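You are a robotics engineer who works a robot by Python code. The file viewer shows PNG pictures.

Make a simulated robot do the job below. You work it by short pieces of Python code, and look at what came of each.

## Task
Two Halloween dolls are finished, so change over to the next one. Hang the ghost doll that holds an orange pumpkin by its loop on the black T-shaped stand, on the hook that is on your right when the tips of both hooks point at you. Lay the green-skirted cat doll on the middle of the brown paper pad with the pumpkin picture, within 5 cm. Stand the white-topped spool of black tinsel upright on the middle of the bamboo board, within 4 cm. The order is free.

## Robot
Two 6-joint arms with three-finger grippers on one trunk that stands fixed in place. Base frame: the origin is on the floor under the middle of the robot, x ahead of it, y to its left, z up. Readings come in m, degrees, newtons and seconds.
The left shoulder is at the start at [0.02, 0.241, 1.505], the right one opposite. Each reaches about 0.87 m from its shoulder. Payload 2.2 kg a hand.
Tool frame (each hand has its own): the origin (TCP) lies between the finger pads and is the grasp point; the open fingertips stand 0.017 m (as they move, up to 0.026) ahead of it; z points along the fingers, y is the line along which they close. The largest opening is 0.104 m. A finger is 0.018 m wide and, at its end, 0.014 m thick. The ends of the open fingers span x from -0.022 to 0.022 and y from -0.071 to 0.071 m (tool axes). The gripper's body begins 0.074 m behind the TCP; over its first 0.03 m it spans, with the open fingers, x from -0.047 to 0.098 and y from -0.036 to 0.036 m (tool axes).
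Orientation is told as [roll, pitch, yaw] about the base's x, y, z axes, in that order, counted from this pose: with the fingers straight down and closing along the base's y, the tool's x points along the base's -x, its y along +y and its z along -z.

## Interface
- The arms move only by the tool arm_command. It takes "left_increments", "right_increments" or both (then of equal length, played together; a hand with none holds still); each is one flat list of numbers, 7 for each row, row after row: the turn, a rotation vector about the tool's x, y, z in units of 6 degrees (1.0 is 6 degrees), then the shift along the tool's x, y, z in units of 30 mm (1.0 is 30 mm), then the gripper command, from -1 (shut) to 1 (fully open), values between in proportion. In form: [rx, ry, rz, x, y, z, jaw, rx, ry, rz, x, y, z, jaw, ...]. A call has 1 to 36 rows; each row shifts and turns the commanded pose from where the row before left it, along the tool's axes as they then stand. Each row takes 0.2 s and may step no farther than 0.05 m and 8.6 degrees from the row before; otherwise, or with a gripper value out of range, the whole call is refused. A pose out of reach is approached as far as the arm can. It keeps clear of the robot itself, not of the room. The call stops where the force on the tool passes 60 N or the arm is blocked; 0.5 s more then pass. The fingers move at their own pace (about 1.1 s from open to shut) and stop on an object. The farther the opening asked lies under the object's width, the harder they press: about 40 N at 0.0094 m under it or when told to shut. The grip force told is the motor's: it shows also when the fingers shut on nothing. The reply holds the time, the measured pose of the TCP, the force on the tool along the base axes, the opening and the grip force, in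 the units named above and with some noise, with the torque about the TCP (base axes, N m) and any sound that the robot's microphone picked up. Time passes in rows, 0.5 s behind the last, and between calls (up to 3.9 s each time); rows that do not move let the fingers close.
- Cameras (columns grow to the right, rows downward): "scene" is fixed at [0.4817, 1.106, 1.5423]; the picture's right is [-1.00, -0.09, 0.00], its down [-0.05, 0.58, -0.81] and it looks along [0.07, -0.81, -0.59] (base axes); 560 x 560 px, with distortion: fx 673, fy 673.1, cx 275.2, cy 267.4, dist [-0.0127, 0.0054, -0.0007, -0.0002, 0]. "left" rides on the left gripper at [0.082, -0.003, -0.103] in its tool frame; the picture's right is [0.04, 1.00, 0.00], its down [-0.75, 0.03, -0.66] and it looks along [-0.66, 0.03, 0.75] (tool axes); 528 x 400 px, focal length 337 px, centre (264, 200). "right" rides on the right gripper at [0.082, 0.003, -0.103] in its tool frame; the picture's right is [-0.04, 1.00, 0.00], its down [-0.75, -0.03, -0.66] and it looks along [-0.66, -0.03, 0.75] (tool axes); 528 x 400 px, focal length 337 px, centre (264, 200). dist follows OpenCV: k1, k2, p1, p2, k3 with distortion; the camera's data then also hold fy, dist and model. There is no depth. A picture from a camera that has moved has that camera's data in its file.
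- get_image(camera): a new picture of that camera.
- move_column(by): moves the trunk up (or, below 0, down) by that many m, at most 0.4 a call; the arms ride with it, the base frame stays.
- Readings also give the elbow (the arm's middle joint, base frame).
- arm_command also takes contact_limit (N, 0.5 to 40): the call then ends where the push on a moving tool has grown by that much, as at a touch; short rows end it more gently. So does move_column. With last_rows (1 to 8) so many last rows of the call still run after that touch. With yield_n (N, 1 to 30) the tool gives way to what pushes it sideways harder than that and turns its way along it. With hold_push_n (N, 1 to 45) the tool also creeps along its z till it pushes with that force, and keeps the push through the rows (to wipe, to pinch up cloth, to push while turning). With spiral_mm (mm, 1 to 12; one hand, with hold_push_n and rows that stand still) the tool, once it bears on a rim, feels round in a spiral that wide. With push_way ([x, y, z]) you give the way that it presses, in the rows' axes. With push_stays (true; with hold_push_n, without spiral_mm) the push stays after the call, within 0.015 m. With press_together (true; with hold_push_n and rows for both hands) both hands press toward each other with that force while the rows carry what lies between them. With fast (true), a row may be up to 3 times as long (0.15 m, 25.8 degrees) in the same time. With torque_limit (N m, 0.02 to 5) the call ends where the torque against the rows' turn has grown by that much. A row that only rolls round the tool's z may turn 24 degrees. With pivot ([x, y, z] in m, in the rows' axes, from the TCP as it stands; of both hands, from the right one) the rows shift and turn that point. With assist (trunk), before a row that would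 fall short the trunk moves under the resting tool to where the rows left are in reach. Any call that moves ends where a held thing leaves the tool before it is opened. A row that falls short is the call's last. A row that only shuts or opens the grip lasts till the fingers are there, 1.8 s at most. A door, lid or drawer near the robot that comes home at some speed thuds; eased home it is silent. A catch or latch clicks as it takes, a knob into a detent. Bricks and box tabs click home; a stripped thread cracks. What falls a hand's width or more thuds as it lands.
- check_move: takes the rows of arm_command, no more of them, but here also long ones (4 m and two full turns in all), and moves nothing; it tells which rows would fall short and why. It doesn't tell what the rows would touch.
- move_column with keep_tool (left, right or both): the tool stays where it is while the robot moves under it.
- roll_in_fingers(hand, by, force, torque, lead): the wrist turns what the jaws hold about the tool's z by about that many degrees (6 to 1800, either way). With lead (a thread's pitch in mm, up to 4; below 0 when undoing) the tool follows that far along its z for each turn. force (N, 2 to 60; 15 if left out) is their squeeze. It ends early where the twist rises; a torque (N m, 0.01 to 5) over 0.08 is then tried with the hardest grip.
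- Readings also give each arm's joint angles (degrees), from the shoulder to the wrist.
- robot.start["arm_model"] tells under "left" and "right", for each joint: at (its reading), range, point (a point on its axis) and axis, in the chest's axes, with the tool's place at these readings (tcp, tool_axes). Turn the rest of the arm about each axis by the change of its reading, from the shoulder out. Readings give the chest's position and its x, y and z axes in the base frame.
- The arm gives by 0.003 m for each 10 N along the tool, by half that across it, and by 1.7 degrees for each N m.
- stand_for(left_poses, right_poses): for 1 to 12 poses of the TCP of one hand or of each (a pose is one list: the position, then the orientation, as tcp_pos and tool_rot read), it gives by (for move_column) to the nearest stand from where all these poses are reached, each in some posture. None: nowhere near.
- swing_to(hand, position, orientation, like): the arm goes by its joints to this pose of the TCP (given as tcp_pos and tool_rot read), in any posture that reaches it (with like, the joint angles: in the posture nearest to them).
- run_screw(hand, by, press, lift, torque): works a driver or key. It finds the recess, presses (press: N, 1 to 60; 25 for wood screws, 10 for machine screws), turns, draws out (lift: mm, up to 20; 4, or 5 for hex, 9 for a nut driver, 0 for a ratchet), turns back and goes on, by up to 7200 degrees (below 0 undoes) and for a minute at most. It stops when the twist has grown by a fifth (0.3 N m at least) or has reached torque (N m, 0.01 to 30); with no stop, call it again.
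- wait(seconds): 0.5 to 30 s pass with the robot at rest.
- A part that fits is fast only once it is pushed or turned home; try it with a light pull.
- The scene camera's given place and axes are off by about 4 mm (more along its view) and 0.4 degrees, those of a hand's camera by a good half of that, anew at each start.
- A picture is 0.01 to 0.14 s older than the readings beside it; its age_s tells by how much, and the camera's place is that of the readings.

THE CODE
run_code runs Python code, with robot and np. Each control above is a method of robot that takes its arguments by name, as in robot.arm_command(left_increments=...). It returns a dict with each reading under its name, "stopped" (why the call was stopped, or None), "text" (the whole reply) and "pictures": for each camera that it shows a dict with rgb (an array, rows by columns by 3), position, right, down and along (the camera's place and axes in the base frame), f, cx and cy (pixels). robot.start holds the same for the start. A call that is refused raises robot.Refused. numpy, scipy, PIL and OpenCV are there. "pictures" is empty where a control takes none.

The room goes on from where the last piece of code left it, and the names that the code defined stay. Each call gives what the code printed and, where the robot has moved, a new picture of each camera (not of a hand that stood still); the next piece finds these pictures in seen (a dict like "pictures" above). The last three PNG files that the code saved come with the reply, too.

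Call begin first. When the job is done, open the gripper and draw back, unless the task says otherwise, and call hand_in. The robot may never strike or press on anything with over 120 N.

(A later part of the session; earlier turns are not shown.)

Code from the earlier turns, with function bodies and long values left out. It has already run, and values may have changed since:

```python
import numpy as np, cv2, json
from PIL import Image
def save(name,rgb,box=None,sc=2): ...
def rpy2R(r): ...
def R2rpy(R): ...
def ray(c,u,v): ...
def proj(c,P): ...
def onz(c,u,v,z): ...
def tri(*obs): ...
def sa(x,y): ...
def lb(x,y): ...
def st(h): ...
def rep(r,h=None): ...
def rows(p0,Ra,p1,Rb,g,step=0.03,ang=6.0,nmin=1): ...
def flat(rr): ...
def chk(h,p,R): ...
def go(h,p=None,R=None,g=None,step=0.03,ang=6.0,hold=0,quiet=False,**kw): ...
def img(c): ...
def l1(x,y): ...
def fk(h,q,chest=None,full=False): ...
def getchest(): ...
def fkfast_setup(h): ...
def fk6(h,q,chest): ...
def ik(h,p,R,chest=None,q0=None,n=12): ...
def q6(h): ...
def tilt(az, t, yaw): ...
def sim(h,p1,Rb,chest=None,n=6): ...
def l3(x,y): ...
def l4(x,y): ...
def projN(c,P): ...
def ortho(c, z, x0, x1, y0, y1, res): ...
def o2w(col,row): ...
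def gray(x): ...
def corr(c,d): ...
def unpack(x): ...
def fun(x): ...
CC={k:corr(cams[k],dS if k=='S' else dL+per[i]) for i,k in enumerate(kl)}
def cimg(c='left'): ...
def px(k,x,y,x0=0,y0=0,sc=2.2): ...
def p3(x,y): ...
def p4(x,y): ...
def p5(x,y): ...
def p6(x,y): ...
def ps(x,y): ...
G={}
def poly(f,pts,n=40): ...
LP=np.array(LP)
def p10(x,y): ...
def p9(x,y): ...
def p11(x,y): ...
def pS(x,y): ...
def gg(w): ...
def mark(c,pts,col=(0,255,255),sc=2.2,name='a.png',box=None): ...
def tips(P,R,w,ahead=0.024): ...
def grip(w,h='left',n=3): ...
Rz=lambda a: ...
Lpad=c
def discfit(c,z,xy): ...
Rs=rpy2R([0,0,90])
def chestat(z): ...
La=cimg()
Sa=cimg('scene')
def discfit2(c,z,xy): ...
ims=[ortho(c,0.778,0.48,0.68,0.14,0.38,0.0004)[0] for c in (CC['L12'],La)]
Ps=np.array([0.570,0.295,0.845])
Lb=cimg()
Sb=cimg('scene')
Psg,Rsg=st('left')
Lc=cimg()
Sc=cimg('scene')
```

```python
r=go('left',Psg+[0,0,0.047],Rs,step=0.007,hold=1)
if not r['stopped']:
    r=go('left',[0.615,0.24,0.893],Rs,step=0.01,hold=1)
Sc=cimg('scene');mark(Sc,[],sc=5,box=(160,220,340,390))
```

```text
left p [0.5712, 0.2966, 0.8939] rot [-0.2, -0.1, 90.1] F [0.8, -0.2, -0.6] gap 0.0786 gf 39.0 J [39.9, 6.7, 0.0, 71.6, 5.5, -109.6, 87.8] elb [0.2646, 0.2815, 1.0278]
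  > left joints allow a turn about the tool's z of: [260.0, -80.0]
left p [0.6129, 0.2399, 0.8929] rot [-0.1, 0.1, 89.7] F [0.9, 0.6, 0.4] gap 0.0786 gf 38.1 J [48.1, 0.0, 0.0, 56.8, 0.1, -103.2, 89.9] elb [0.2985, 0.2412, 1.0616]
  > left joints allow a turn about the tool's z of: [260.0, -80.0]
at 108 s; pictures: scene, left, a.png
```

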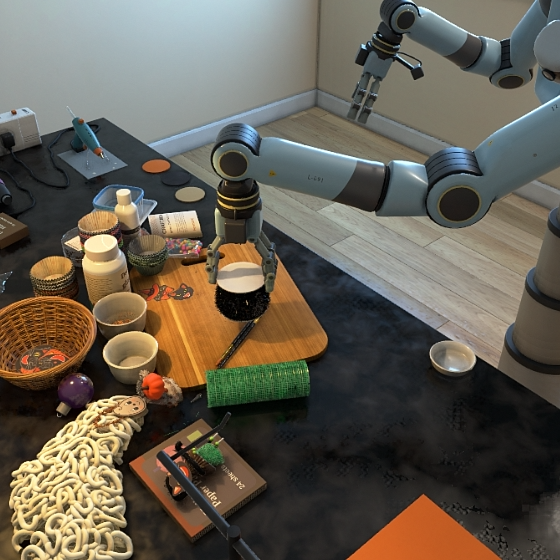

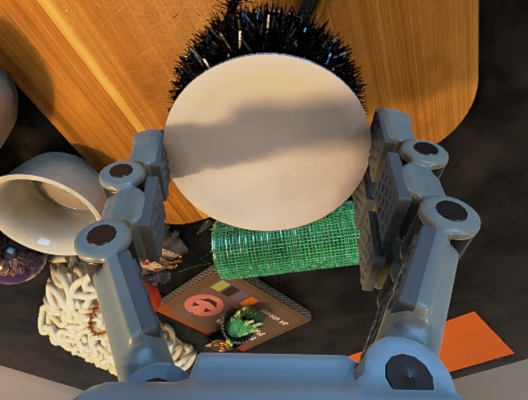

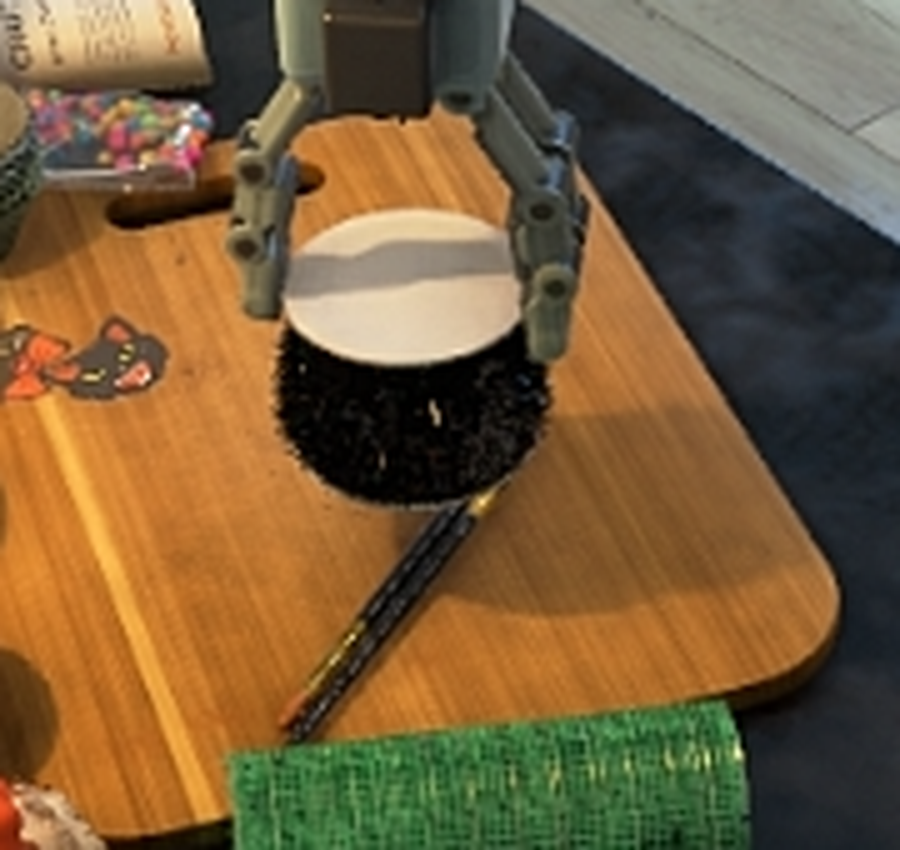

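```python
r=robot.move_column(by=-0.04,keep_tool='left');rep(r,'left')
r=go('left',[0.65,0.205,0.885],Rs,step=0.01,quiet=True)
r=robot.move_column(by=-0.06,keep_tool='left');rep(r,'left');print(r['chest position'])
Pd=np.array([0.675,0.182,Psg[2]])
chk('left',Pd+[0,0,0.012],Rs)
r=go('left',Pd+[0,0,0.012],Rs,step=0.008,hold=2)
```

```text
left p [0.6147, 0.2401, 0.8929] rot [-0.1, 0.1, 89.7] F [0.3, 0.6, -0.1] gap 0.0786 gf 38.3 J [50.0, 0.0, 0.0, 61.9, 0.1, -109.4, 89.9] elb [0.3074, 0.2396, 1.0286]
left p [0.6481, 0.2063, 0.8852] rot [0.0, 0.1, 89.8] F [-1.1, 0.1, -0.1] gap 0.0786 gf 38.7 J [60.7, -3.6, 0.0, 54.2, -2.0, -110.8, 92.1] elb [0.339, 0.2181, 1.0145]
[0.0198, 0.0006, 1.1764]
every row is in reach
left p [0.6777, 0.1817, 0.8576] rot [0.2, 0.1, 90.3] F [-0.1, 0.7, -0.4] gap 0.0786 gf 38.7 J [68.7, -5.4, 0.0, 33.1, -2.2, -97.8, 94.9] elb [0.3613, 0.2098, 1.0596]
  > left joints allow a turn about the tool's z of: [260.0, -70.0]
at 114 s; pictures: scene, right, left
```

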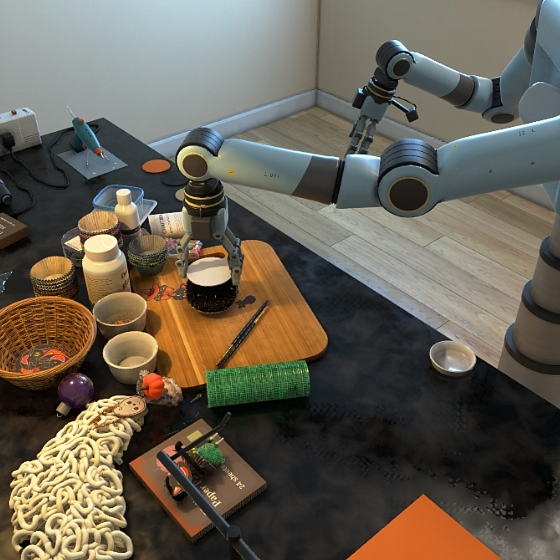

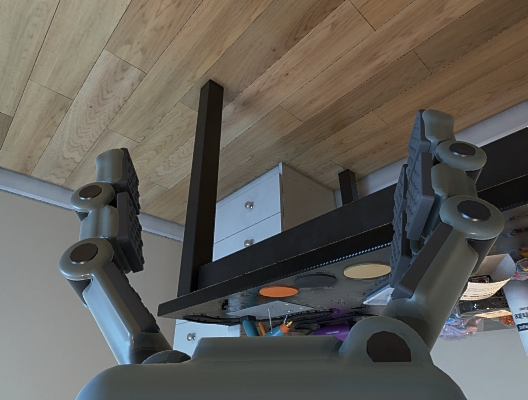

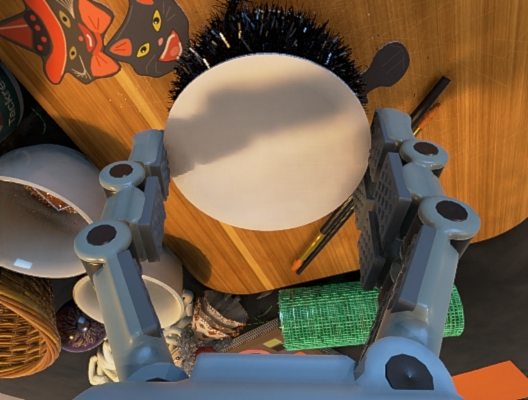

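```python
r=go('left',Pd+[-0.001,0,-0.005],Rs,step=0.002,hold=2,contact_limit=3)
if r['stopped']:
    grip(0.084);grip(0.104,n=4)
    p,_=st('left')
    r=go('left',p+[0,0,0.04],Rs,step=0.008,hold=1)
```

```text
left p [0.6734, 0.1812, 0.8473] rot [0.2, 0.1, 90.3] F [0.0, 0.2, 0.3] gap 0.0786 gf 38.3 J [67.2, -5.4, 0.0, 34.2, -2.4, -97.5, 94.9] elb [0.3594, 0.2089, 1.0485]
STOPPED stopped in row 8 (left hand): the force on the tool changed by as much as was asked; the commanded pose now lies on the row's line, as far along as the tool got
  > left joints allow a turn about the tool's z of: [260.0, -70.0]
  > stopped in row 8 (left hand): the force on the tool changed by as much as was asked; the commanded pose now lies on the row's line, as far along as the tool got
ask 0.084 gap 0.0838 gf 0.0 F [-0.3, 0.6, -0.9] None
ask 0.104 gap 0.1041 gf 0.0 F [-0.8, -0.8, 0.2] None
left p [0.6738, 0.1813, 0.8871] rot [-0.4, 0.0, 90.3] F [-0.8, 0.3, 0.8] gap 0.1041 gf 0.1 J [67.9, -5.6, 0.0, 40.0, -2.5, -103.5, 94.7] elb [0.3567, 0.2078, 1.0535]
  > left joints allow a turn about the tool's z of: [260.0, -70.0]
at 120 s; pictures: scene, left
```

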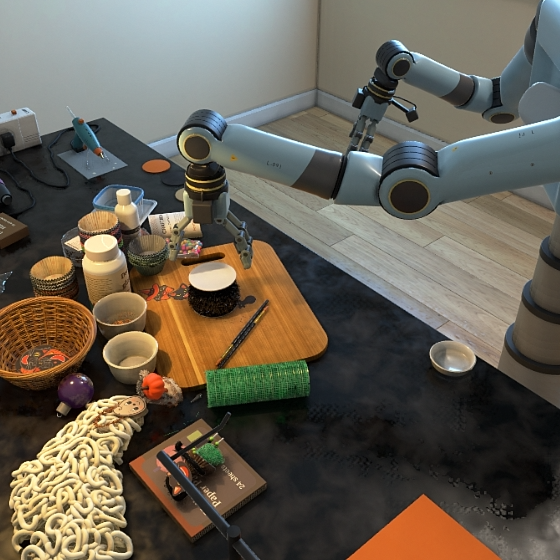

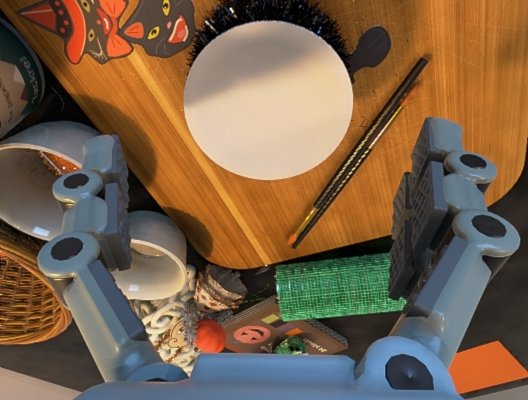

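```python
La=cimg();Sa=cimg('scene')
print('spool',discfit2(La,0.835,(0.673,0.18)),discfit2(Sa,0.835,(0.673,0.18)))
CC['Lpad']=Lpad
ims=[ortho(CC[k],0.815,0.66,0.86,0.28,0.54,0.0005)[0] for k in ('S','L5','L6','L4','L7','Lpad')]
for im in ims:
    for x in np.arange(0.68,0.86,0.02):
        for y in np.arange(0.30,0.54,0.02): cv2.circle(im,(int(round((0.54-y)/.0005)),int(round((0.86-x)/.0005))),2,(0,255,255) if abs(x-0.70)+abs(y-0.4)>1e-3 else (255,0,255),-1)
Image.fromarray(np.vstack([np.hstack(ims[:3]),np.hstack(ims[3:])])).save('a.png')
```

```text
spool [0.6739 0.1795 0.0836 0.0839] [0.6742 0.1784 0.0837 0.0853]
at 120 s; pictures: a.png
```

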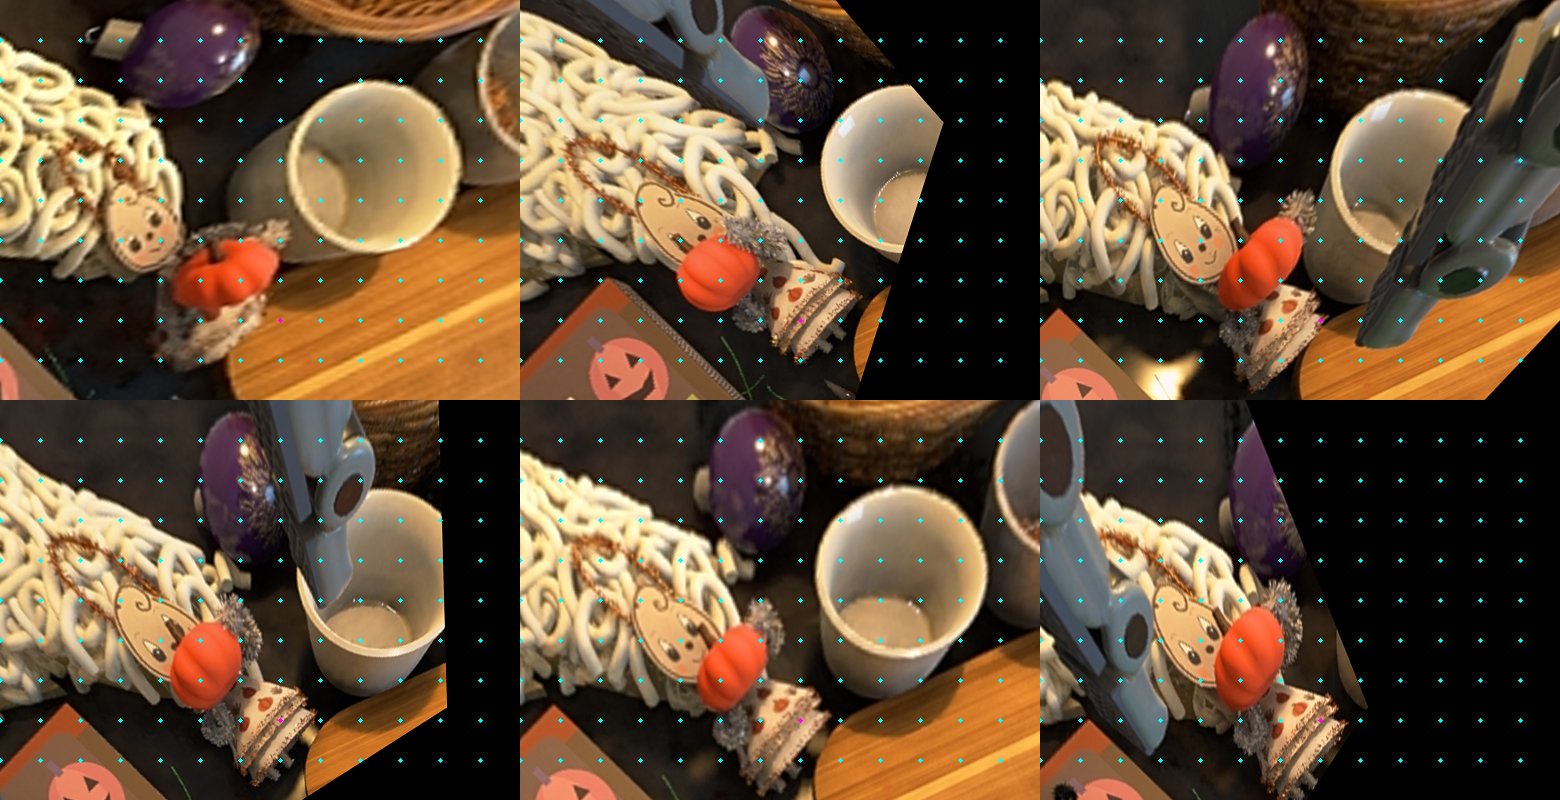

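```python
Rg=rpy2R([0,-22,50]);Cg=np.array([0.7247,0.431,0.822]);Pg=Cg-Rg[:,2]*0.010
print(Pg)
r=go('left',[0.665,0.30,0.90],[0,-12,65],step=0.02,quiet=True)
r=go('left',Pg-Rg[:,2]*0.07,Rg,g=gg(0.066),step=0.02)
r=robot.move_column(by=-0.05,keep_tool='left');rep(r);print(getchest())
chk('left',Pg,Rg);print(ik('left',Pg,Rg,q0=q6('left')))
for cz in (1.4,1.3,1.2):
    for pt in (-85,-100): print(cz,pt,ik('left',np.array([0.551,0.719,1.0]),[0,pt,45],chestat(cz),n=8))
```

```text
[0.7223 0.4281 0.8313]
left p [0.7061, 0.4107, 0.8988] rot [-0.1, -22.1, 50.4] F [0.0, -0.6, 0.3] gap 0.0659 gf 0.0 J [64.2, 10.6, 0.0, 46.1, -9.4, -89.9, 40.7] elb [0.3469, 0.3027, 1.0345]
  > left joints allow a turn about the tool's z of: [210.0, -130.0]
left p [0.7058, 0.4104, 0.8992] rot [0.0, -22.2, 50.5] F [1.3, 1.0, -0.7] gap 0.0659 gf 0.0 J [67.2, 11.1, 0.0, 52.9, -9.3, -97.7, 38.9] elb [0.355, 0.3071, 0.9918]
right p [0.4197, -0.3611, 0.7914] rot [0.0, -19.9, 0.0] F [-0.1, -0.2, 0.1] gap 0.1042 gf 0.0 J [4.9, 42.5, 0.0, 126.9, 39.6, -97.4, 24.2] elb [0.0734, -0.4724, 0.8746]
(array([ 0.0273, -0.0003,  1.1271]), array([[ 0.9946,  0.    ,  0.1035],
       [ 0.    ,  1.    , -0.0001],
       [-0.1035,  0.0001,  0.9946]]))
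every row is in reach
[(array([ 68.7,  11.9,  37.4,  -8.6, -83.8,  39.9]), array([0.359, 0.311, 0.999]), np.float64(0.0))]
1.4 -85 [(array([ 19. ,  34.2,  46.3, -86.1, -24.2, 124.5]), array([0.141, 0.434, 1.141]), np.float64(0.0)), (array([ 19. ,  34.2,  46.3,  93.9,  24.2, -55.5]), array([0.141, 0.434, 1.141]), np.float64(0.0))]
1.4 -100 []
1.3 -85 [(array([ 11.6,  43.7,  71. , -43.5, -31.9,  89. ]), array([0.1  , 0.478, 1.061]), np.float64(0.0)), (array([ 11.6,  43.7,  71. , 136.5,  31.9, -91. ]), array([0.1  , 0.478, 1.061]), np.float64(0.0))]
1.3 -100 [(array([ 15.1,  38.4,  59.2, -89.8, -33.2, 127.9]), array([0.119, 0.454, 1.046]), np.float64(0.0)), (array([ 15.1,  38.4,  59.2,  90.2,  33.2, -52.1]), array([0.119, 0.454, 1.046]), np.float64(0.0))]
1.2 -85 [(array([  9. ,  56.3,  86.1, -22.2, -42.7,  78.5]), array([0.086, 0.526, 1.013]), np.float64(0.0)), (array([   9.1,   56.3,   86.1,  157.8,   42.7, -101.5]), array([0.086, 0.526, 1.013]), np.float64(0.0)), (array([-55.9, 123.7,  86.1,  -4.8, -60. , 156.3]), array([0.214, 0.526, 1.272]), np.float64(0.0))]
1.2 -100 [(array([  9.9,  49.7,  79.1, -57.2, -37.9, 103.1]), array([0.093, 0.503, 0.983]), np.float64(0.0)), (array([  9.9,  49.7,  79.1, 122.8,  37.9, -76.9]), array([0.093, 0.503, 0.983]), np.float64(0.0))]
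at 125 s; pictures: scene, right, left
```

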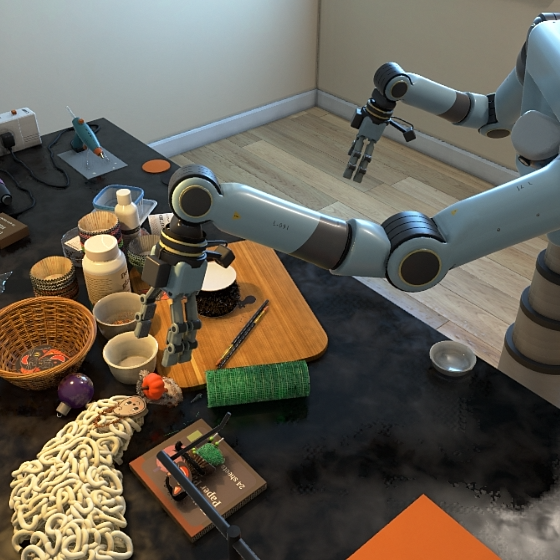

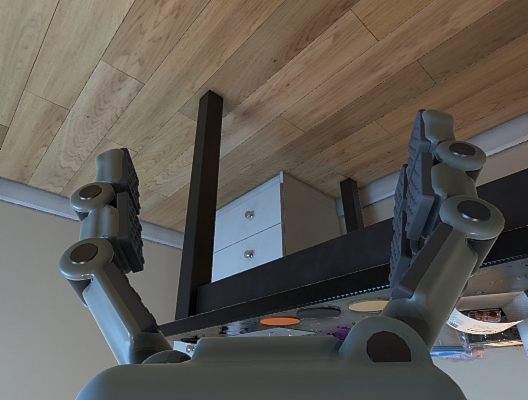

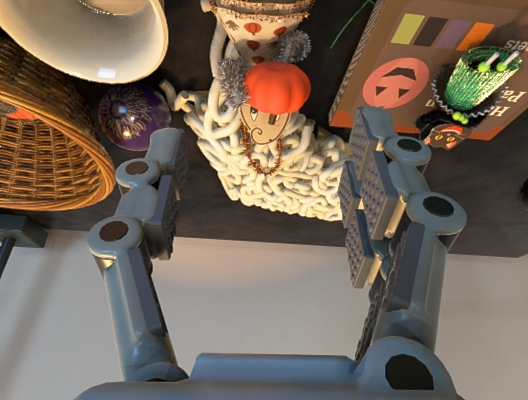

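```python
Lg0=cimg()
r=go('left',Pg-Rg[:,2]*0.033,Rg,step=0.008,hold=2,contact_limit=3)
Lg1=cimg();mark(Lg1,tips(Pg,Rg,0.050,0.010)+[G['pumpkin']],sc=3,box=(100,20,440,300))
Sg=cimg('scene');mark(Sg,tips(Pg,Rg,0.066,0.025),sc=7,box=(90,310,220,440),name='b.png')
```

```text
left p [0.7149, 0.4176, 0.8599] rot [0.1, -22.2, 49.9] F [0.3, -0.1, 0.4] gap 0.0659 gf 0.9 J [67.0, 11.4, 0.0, 45.8, -8.8, -90.4, 39.4] elb [0.3555, 0.3087, 0.9939]
  > left joints allow a turn about the tool's z of: [210.0, -130.0]
at 127 s; pictures: scene, left, a.png, b.png
```

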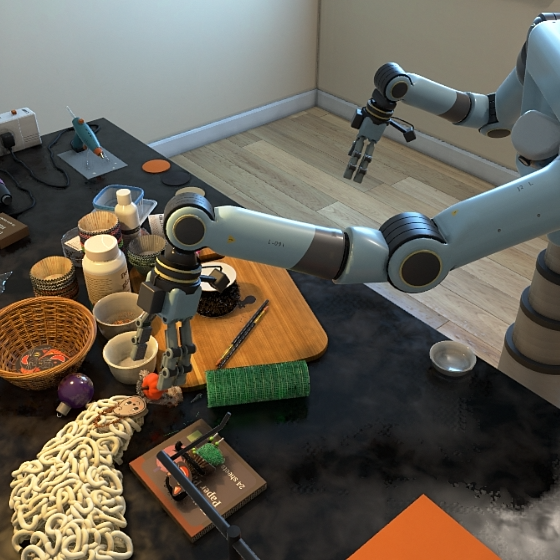

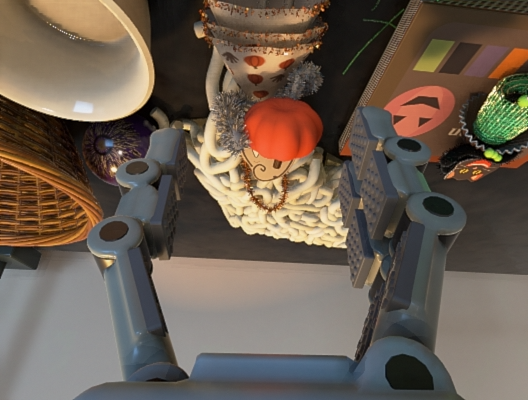

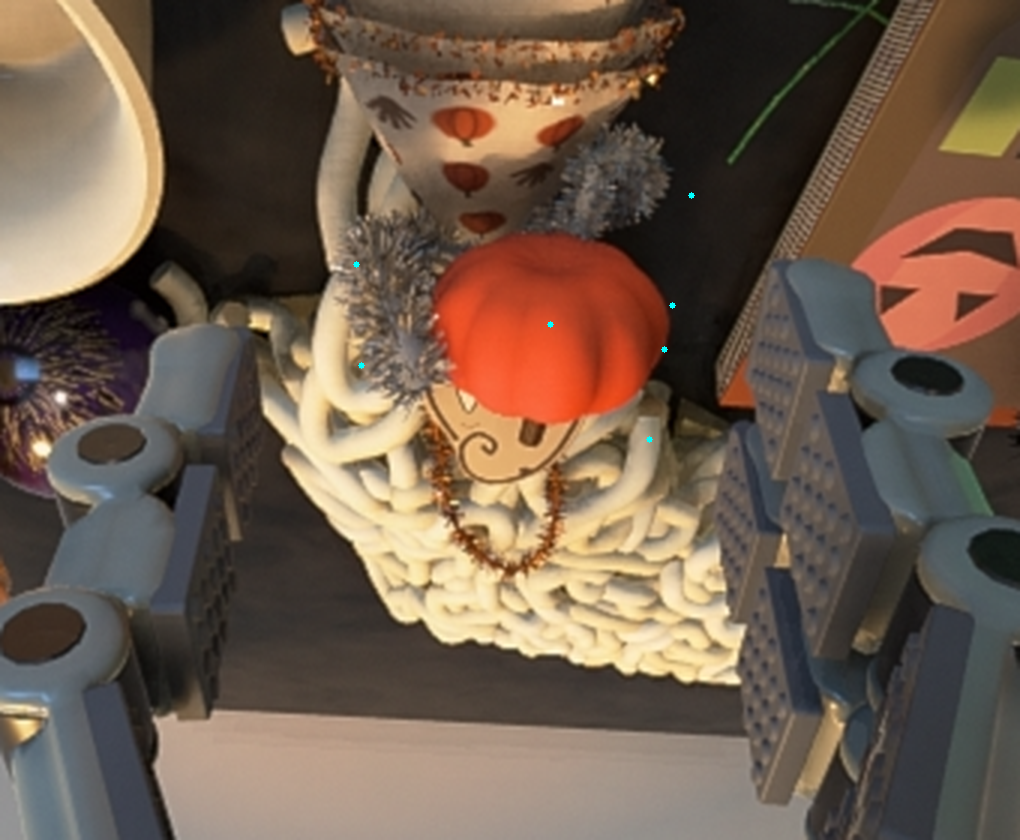

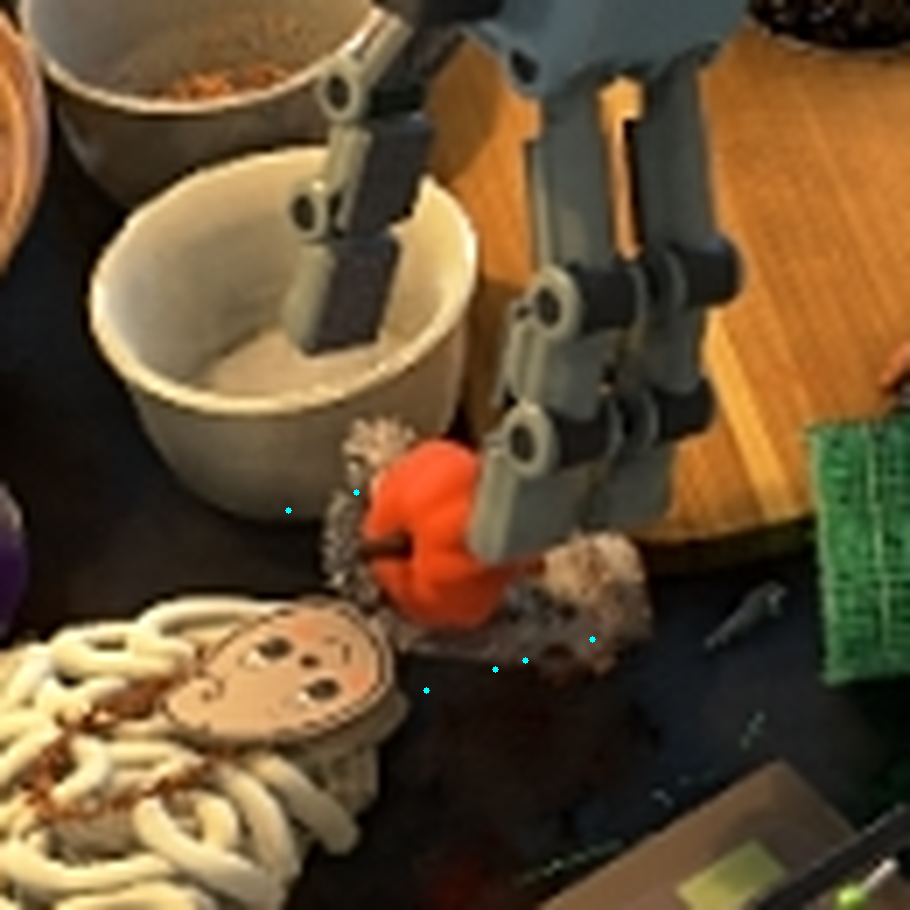

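```python
Pg2=Pg+Rg[:,1]*0.001
r=go('left',Pg2,Rg,step=0.006,hold=2,contact_limit=3)
print('err in tool axes',Rg.T@(st('left')[0]-Pg2))
Lg2=cimg();mark(Lg2,[],sc=3,box=(100,20,440,300))
Sg=cimg('scene');mark(Sg,[],sc=7,box=(90,310,220,440),name='b.png')
```

```text
left p [0.7218, 0.4285, 0.8316] rot [0.1, -22.2, 49.9] F [0.3, -0.2, -0.4] gap 0.0659 gf 0.0 J [68.1, 11.9, 0.0, 38.4, -8.6, -84.1, 39.8] elb [0.355, 0.3142, 0.9966]
  > left joints allow a turn about the tool's z of: [210.0, -130.0]
err in tool axes [-0.0001 -0.0004 -0.0003]
at 129 s; pictures: scene, left, a.png, b.png
```

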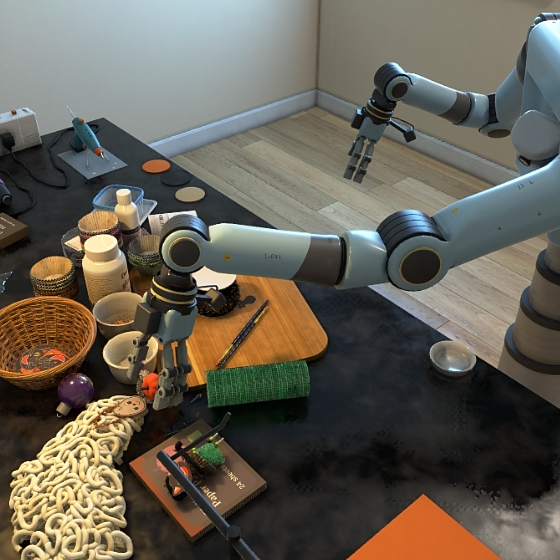

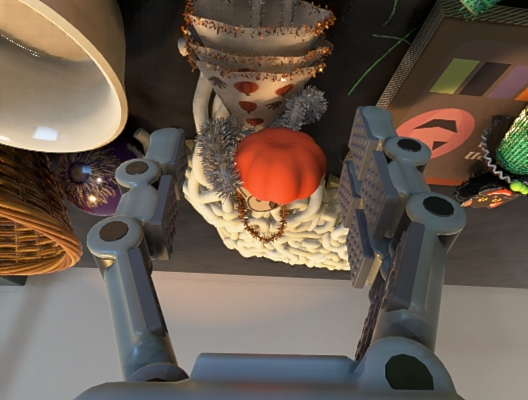

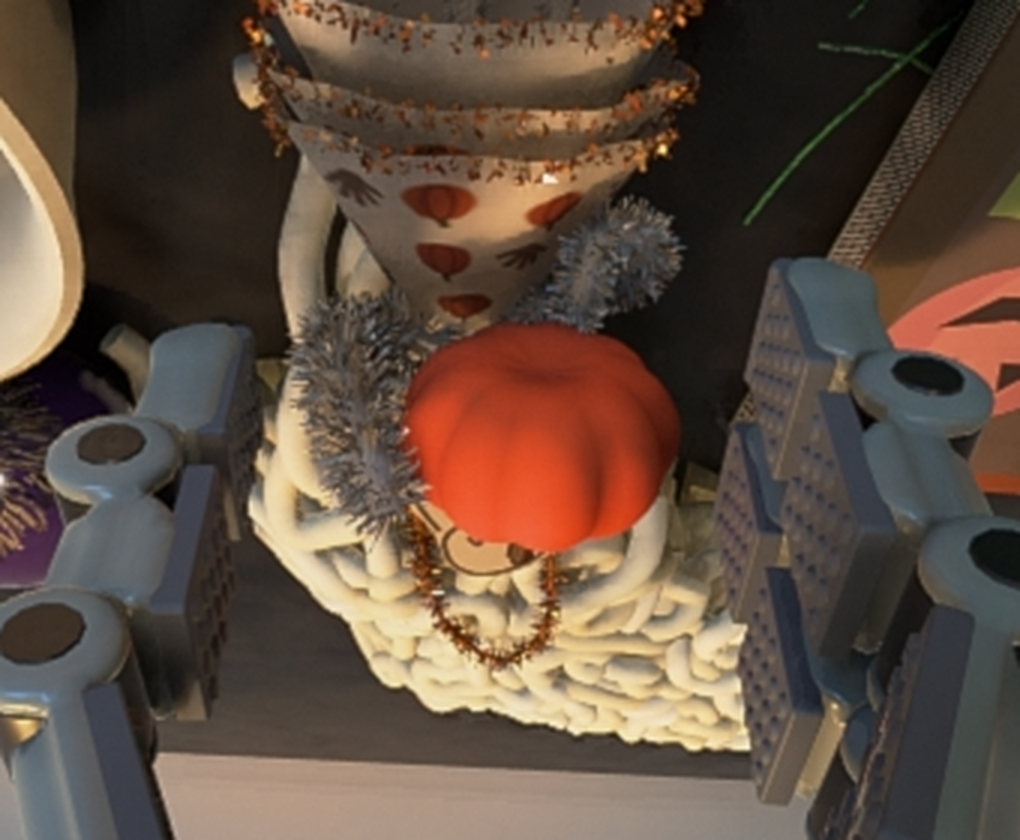

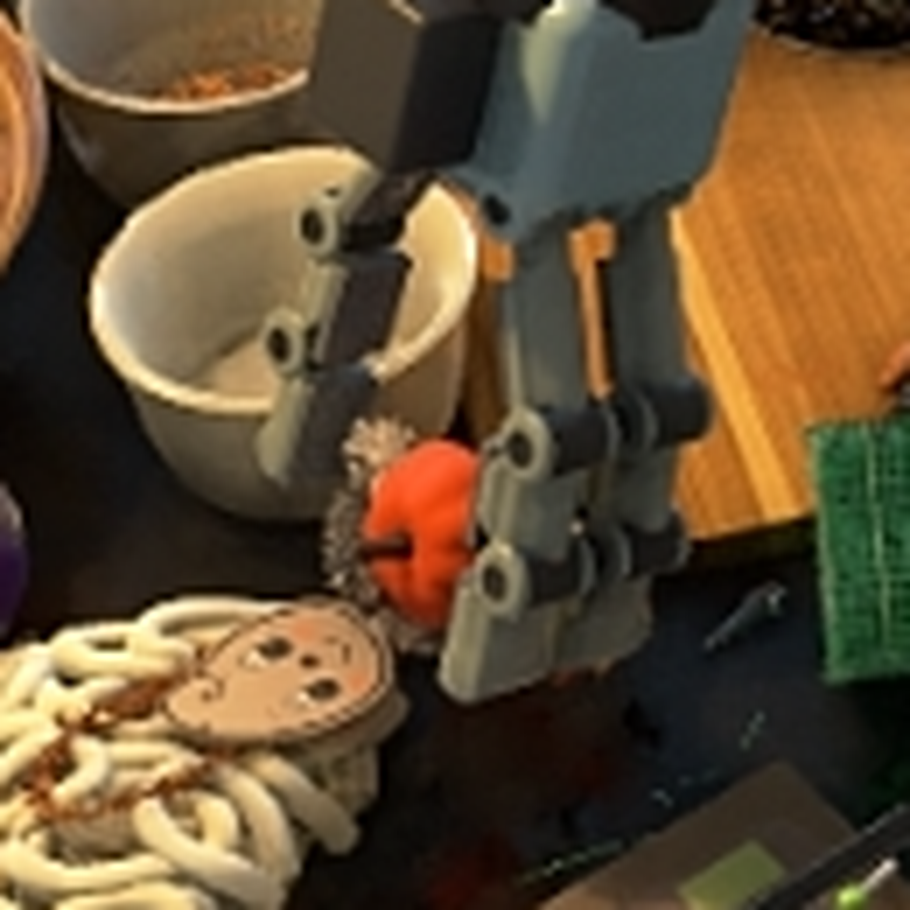

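```python
for w in (0.054,0.049,0.045,0.041,0.037,0.033,0.029):
    r=grip(w)
    if r['left_finger_force']>13: break
Lg3=cimg();mark(Lg3,[],sc=3,box=(100,20,440,300))
Sg=cimg('scene');mark(Sg,[],sc=7,box=(90,310,220,440),name='b.png')
```

```text
ask 0.054 gap 0.0534 gf 0.0 F [-0.3, 0.5, 0.1] None
ask 0.049 gap 0.0485 gf 0.4 F [-0.5, -0.1, 0.3] None
ask 0.045 gap 0.0449 gf 0.7 F [-0.3, -0.2, 0.9] None
ask 0.041 gap 0.0443 gf 9.5 F [0.4, 0.1, 0.6] None
ask 0.037 gap 0.0439 gf 26.1 F [1.2, 0.9, 0.9] None
at 134 s; pictures: scene, left, a.png, b.png
```

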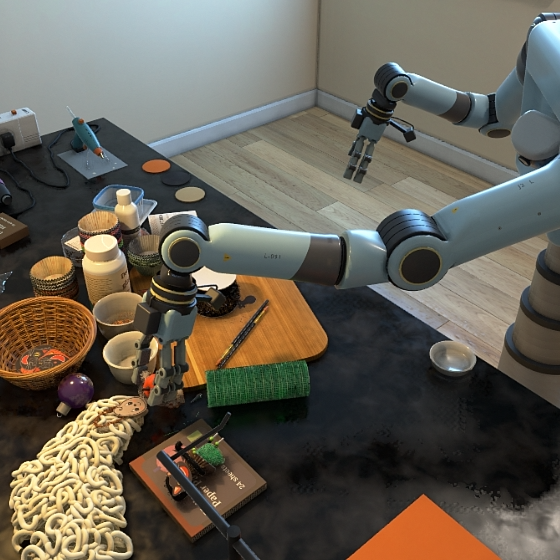

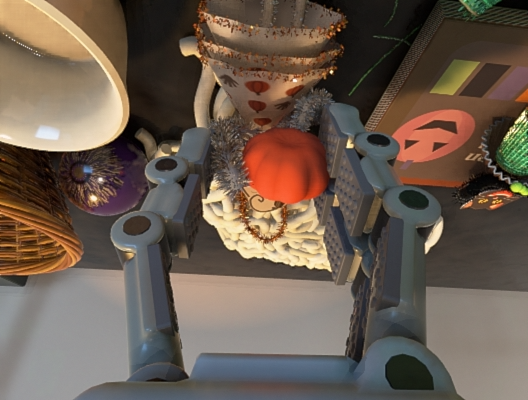

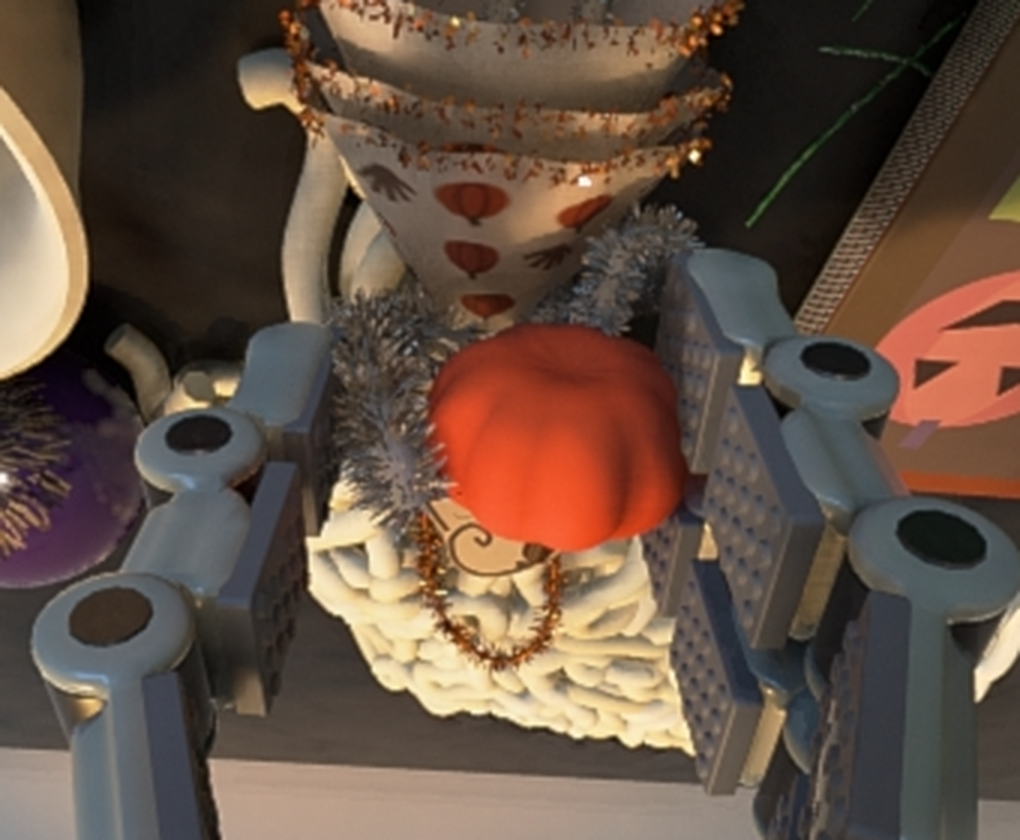

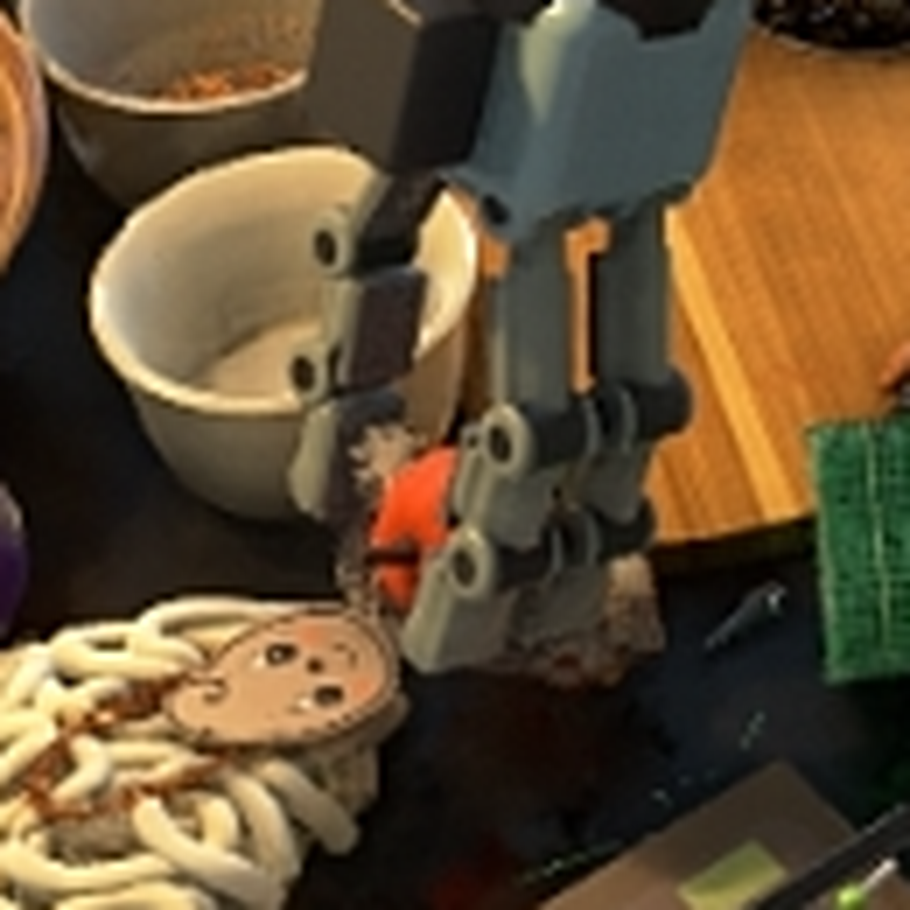

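```python
Pgg,Rgg=st('left')
r=go('left',Pgg+[-0.001,0,0.016],Rg,step=0.003,hold=4)
Lg4=cimg();mark(Lg4,[],sc=3,box=(100,20,440,300))
Sg=cimg('scene');mark(Sg,[],sc=7,box=(90,310,220,440),name='b.png')
```

```text
left p [0.7218, 0.4293, 0.8489] rot [0.0, -22.2, 49.9] F [0.1, -1.0, 0.0] gap 0.0439 gf 25.8 J [68.8, 12.1, 0.0, 40.1, -8.6, -86.5, 39.2] elb [0.3601, 0.3132, 1.0015]
  > left joints allow a turn about the tool's z of: [210.0, -130.0]
at 136 s; pictures: scene, left, a.png, b.png
```

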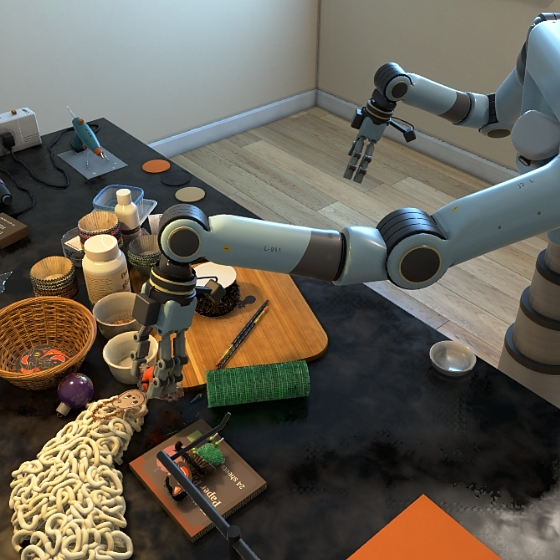

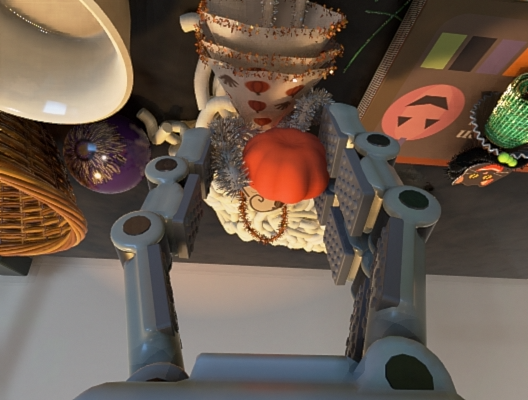

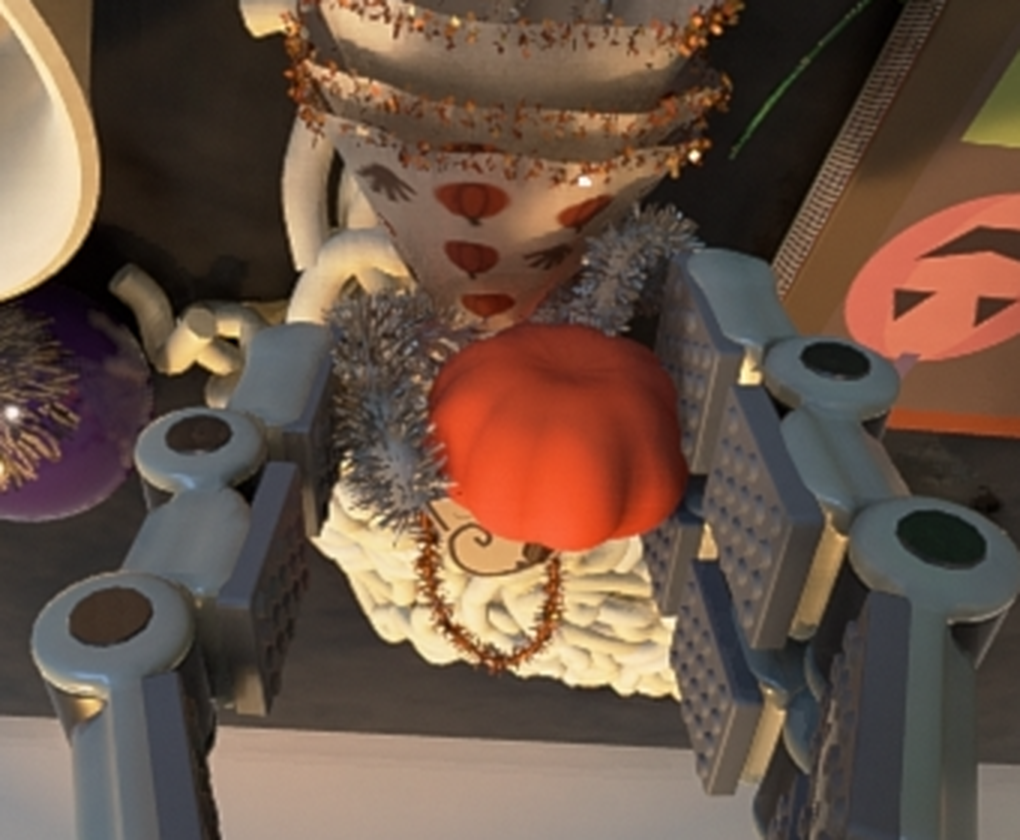

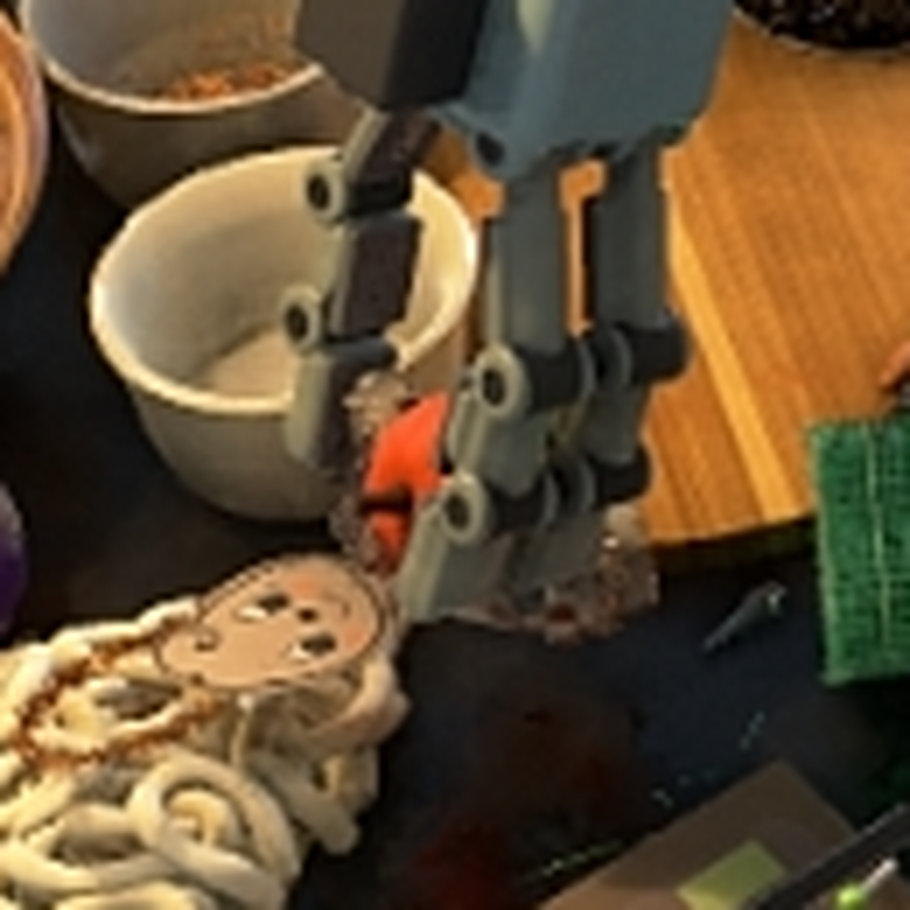

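```python
LPt=(LP-Pgg)@Rgg;print(LPt);print('headtop',(G['headtop']-Pgg)@Rgg,'foot',(G['footL']-Pgg)@Rgg,'pump',(G['pumpkin']-Pgg)@Rgg)
r=go('left',Pgg+[-0.015,0,0.07],Rg,step=0.008)
r=robot.move_column(by=0.07);rep(r,'left');print(getchest()[0])
P1=np.array([0.52,0.60,1.0]);R1=rpy2R([0,-88,45])
sim('left',P1,R1,n=8);chk('left',P1,R1)
```

```text
[[-0.0443 -0.0135  0.0453]
 [-0.0514 -0.0134  0.0468]
 [-0.0577 -0.0124  0.0466]
 [-0.0649 -0.0114  0.0481]
 [-0.0717 -0.0095  0.0493]
 [-0.0784 -0.007   0.0507]
 [-0.0844 -0.0034  0.052 ]
 [-0.0902  0.0008  0.0552]
 [-0.0878  0.0079  0.0521]
 [-0.0813  0.0121  0.051 ]
 [-0.0737  0.0138  0.0499]
 [-0.0659  0.0145  0.0484]
 [-0.0592  0.0135  0.048 ]
 [-0.0523  0.0125  0.0471]]
headtop [-0.0566  0.0001  0.0438] foot [ 0.0592 -0.0053  0.0521] pump [0.0013 0.0052 0.0125]
left p [0.706, 0.4298, 0.9039] rot [0.1, -21.9, 49.9] F [-0.7, 1.1, 0.2] gap 0.0439 gf 25.2 J [68.6, 12.9, 0.0, 50.7, -8.0, -96.7, 37.2] elb [0.3565, 0.3201, 1.0008]
  > left joints allow a turn about the tool's z of: [210.0, -130.0]
left p [0.7073, 0.4305, 0.9738] rot [0.2, -21.9, 49.9] F [0.1, 0.8, 0.3] gap 0.0439 gf 25.6 J [69.1, 12.5, 0.0, 45.1, -8.8, -94.0, 37.4] elb [0.3531, 0.3156, 1.0855]
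[0.0174 0.0006 1.1975]
    [ 58.6  14.7  63.8 -10.  -95.6  36. ] [0.326 0.329 1.031] 0.0
    [ 50.   17.4  77.1 -11.1 -93.8  35.6] [0.295 0.344 0.993] 0.0
    [ 42.1  20.9  87.4 -11.6 -90.1  36.6] [0.261 0.364 0.965] 0.0
    [ 34.3  25.3  95.5 -12.2 -84.7  39.4] [0.222 0.388 0.946] 0.0
    [ 26.4  30.6 101.6 -13.3 -78.3  44.4] [0.18  0.416 0.936] 0.0
    [ 18.1  36.7 105.8 -16.2 -71.2  52.3] [0.136 0.447 0.938] 0.0
    [  9.6  43.3 108.  -22.  -64.6  63.5] [0.094 0.477 0.952] 0.0
    [  1.1  49.9 108.4 -31.4 -60.   77.9] [0.058 0.504 0.975] 0.0
every row is in reach
at 140 s; pictures: scene, right, left
```

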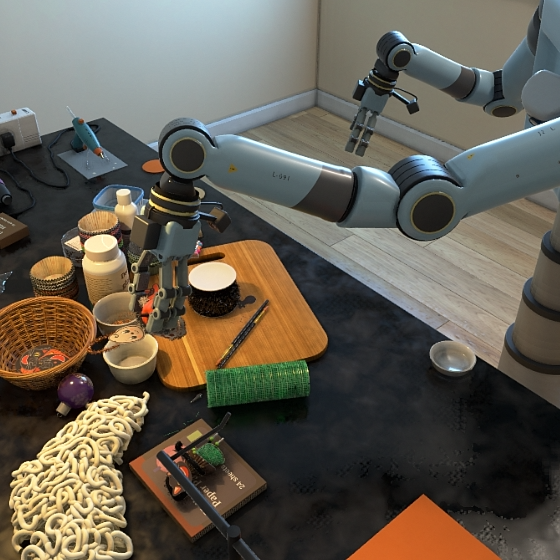

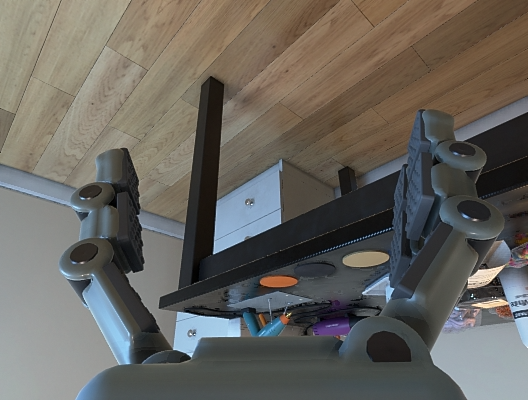

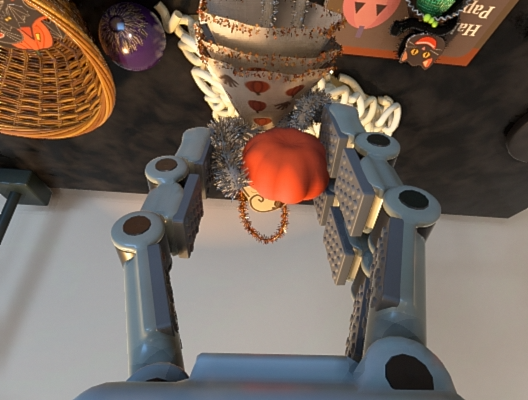

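```python
TIP=np.array([0.5555,0.7231,1.1035]);BEND=np.array([0.5622,0.7297,1.0927]);ROOT=np.array([0.599,0.7667,1.0915])
hh=np.array([1,1,0])/2**.5;ll=np.array([-1,1,0])/2**.5
LC=np.array([-0.072,0.001,0.0497])
Rh=rpy2R([0,-90,45])
r=go('left',[0.58,0.54,1.01],[0,-60,46],step=0.015,ang=4)
r=robot.move_column(by=0.04,keep_tool='left');rep(r,'left')
Pst=TIP-hh*0.05+[0,0,-0.003]-Rh@LC;print(Pst)
sim('left',Pst,Rh,n=4);sim('left',Pst+hh*0.08,rpy2R([0,-100,45]),n=3)
r=go('left',Pst,Rh,step=0.015,ang=4,hold=2)
def view(boxL=(190,150,350,310),boxS=(170,360,310,500),pts=True):
    global Lh,Sh
    Lh=cimg();Sh=cimg('scene');p,R=st('left')
    lp=[p+R@x for x in LPt] if pts else []
    hk=[TIP,BEND,ROOT] if pts else []
    mark(Lh,lp+hk,sc=6,box=boxL);mark(Sh,lp+hk,sc=7,box=boxS,name='b.png')
    print('tip rel. loop centre (tool axes)',R.T@(TIP-p)-LC,' bend',R.T@(BEND-p)-LC)
view()
```

```text
left p [0.579, 0.5402, 1.0119] rot [0.2, -59.8, 45.8] F [0.3, 0.4, -1.0] gap 0.0439 gf 25.3 J [28.0, 34.5, 0.0, 104.2, -6.5, -84.4, 42.3] elb [0.1823, 0.4348, 0.9495]
  > left joints allow a turn about the tool's z of: [210.0, -130.0]
left p [0.5789, 0.5404, 1.0114] rot [0.2, -59.8, 45.8] F [-1.1, 0.4, -0.3] gap 0.0439 gf 25.3 J [24.0, 32.4, 0.0, 101.2, -9.2, -79.1, 44.2] elb [0.1673, 0.4239, 0.976]
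[0.4857 0.6519 1.0285]
    [ 16.   39.6 104.7 -10.5 -72.   52.4] [0.123 0.461 0.986] 0.0
    [  7.2  47.7 106.6 -14.6 -65.2  64.3] [0.081 0.495 1.008] 0.0
    [ -2.   55.9 106.7 -22.3 -60.3  79.8] [0.047 0.526 1.041] 0.0
    [-11.1  63.5 105.  -32.9 -58.7  97.7] [0.025 0.549 1.079] 0.0
    [ 15.5  40.9  99.7 -15.2 -63.4  56.3] [0.119 0.466 0.99 ] 0.0
    [  9.1  47.   93.3 -30.2 -49.2  75.2] [0.089 0.493 1.007] 0.0
    [  7.8  49.   81.1 -57.7 -39.5 103.2] [0.083 0.501 1.014] 0.0
left p [0.4844, 0.6527, 1.0287] rot [148.5, -90.1, -103.6] F [0.4, 0.4, -0.6] gap 0.0443 gf 26.1 J [-11.7, 64.2, 0.0, 104.9, -32.9, -58.7, 98.6] elb [0.0233, 0.5482, 1.0822]
  > left joints allow a turn about the tool's z of: [270.0, -70.0]
tip rel. loop centre (tool axes) [-0.0029 -0.0014  0.0502]  bend [ 0.0078 -0.0014  0.0597]
at 146 s; pictures: scene, right, left, a.png, b.png
```

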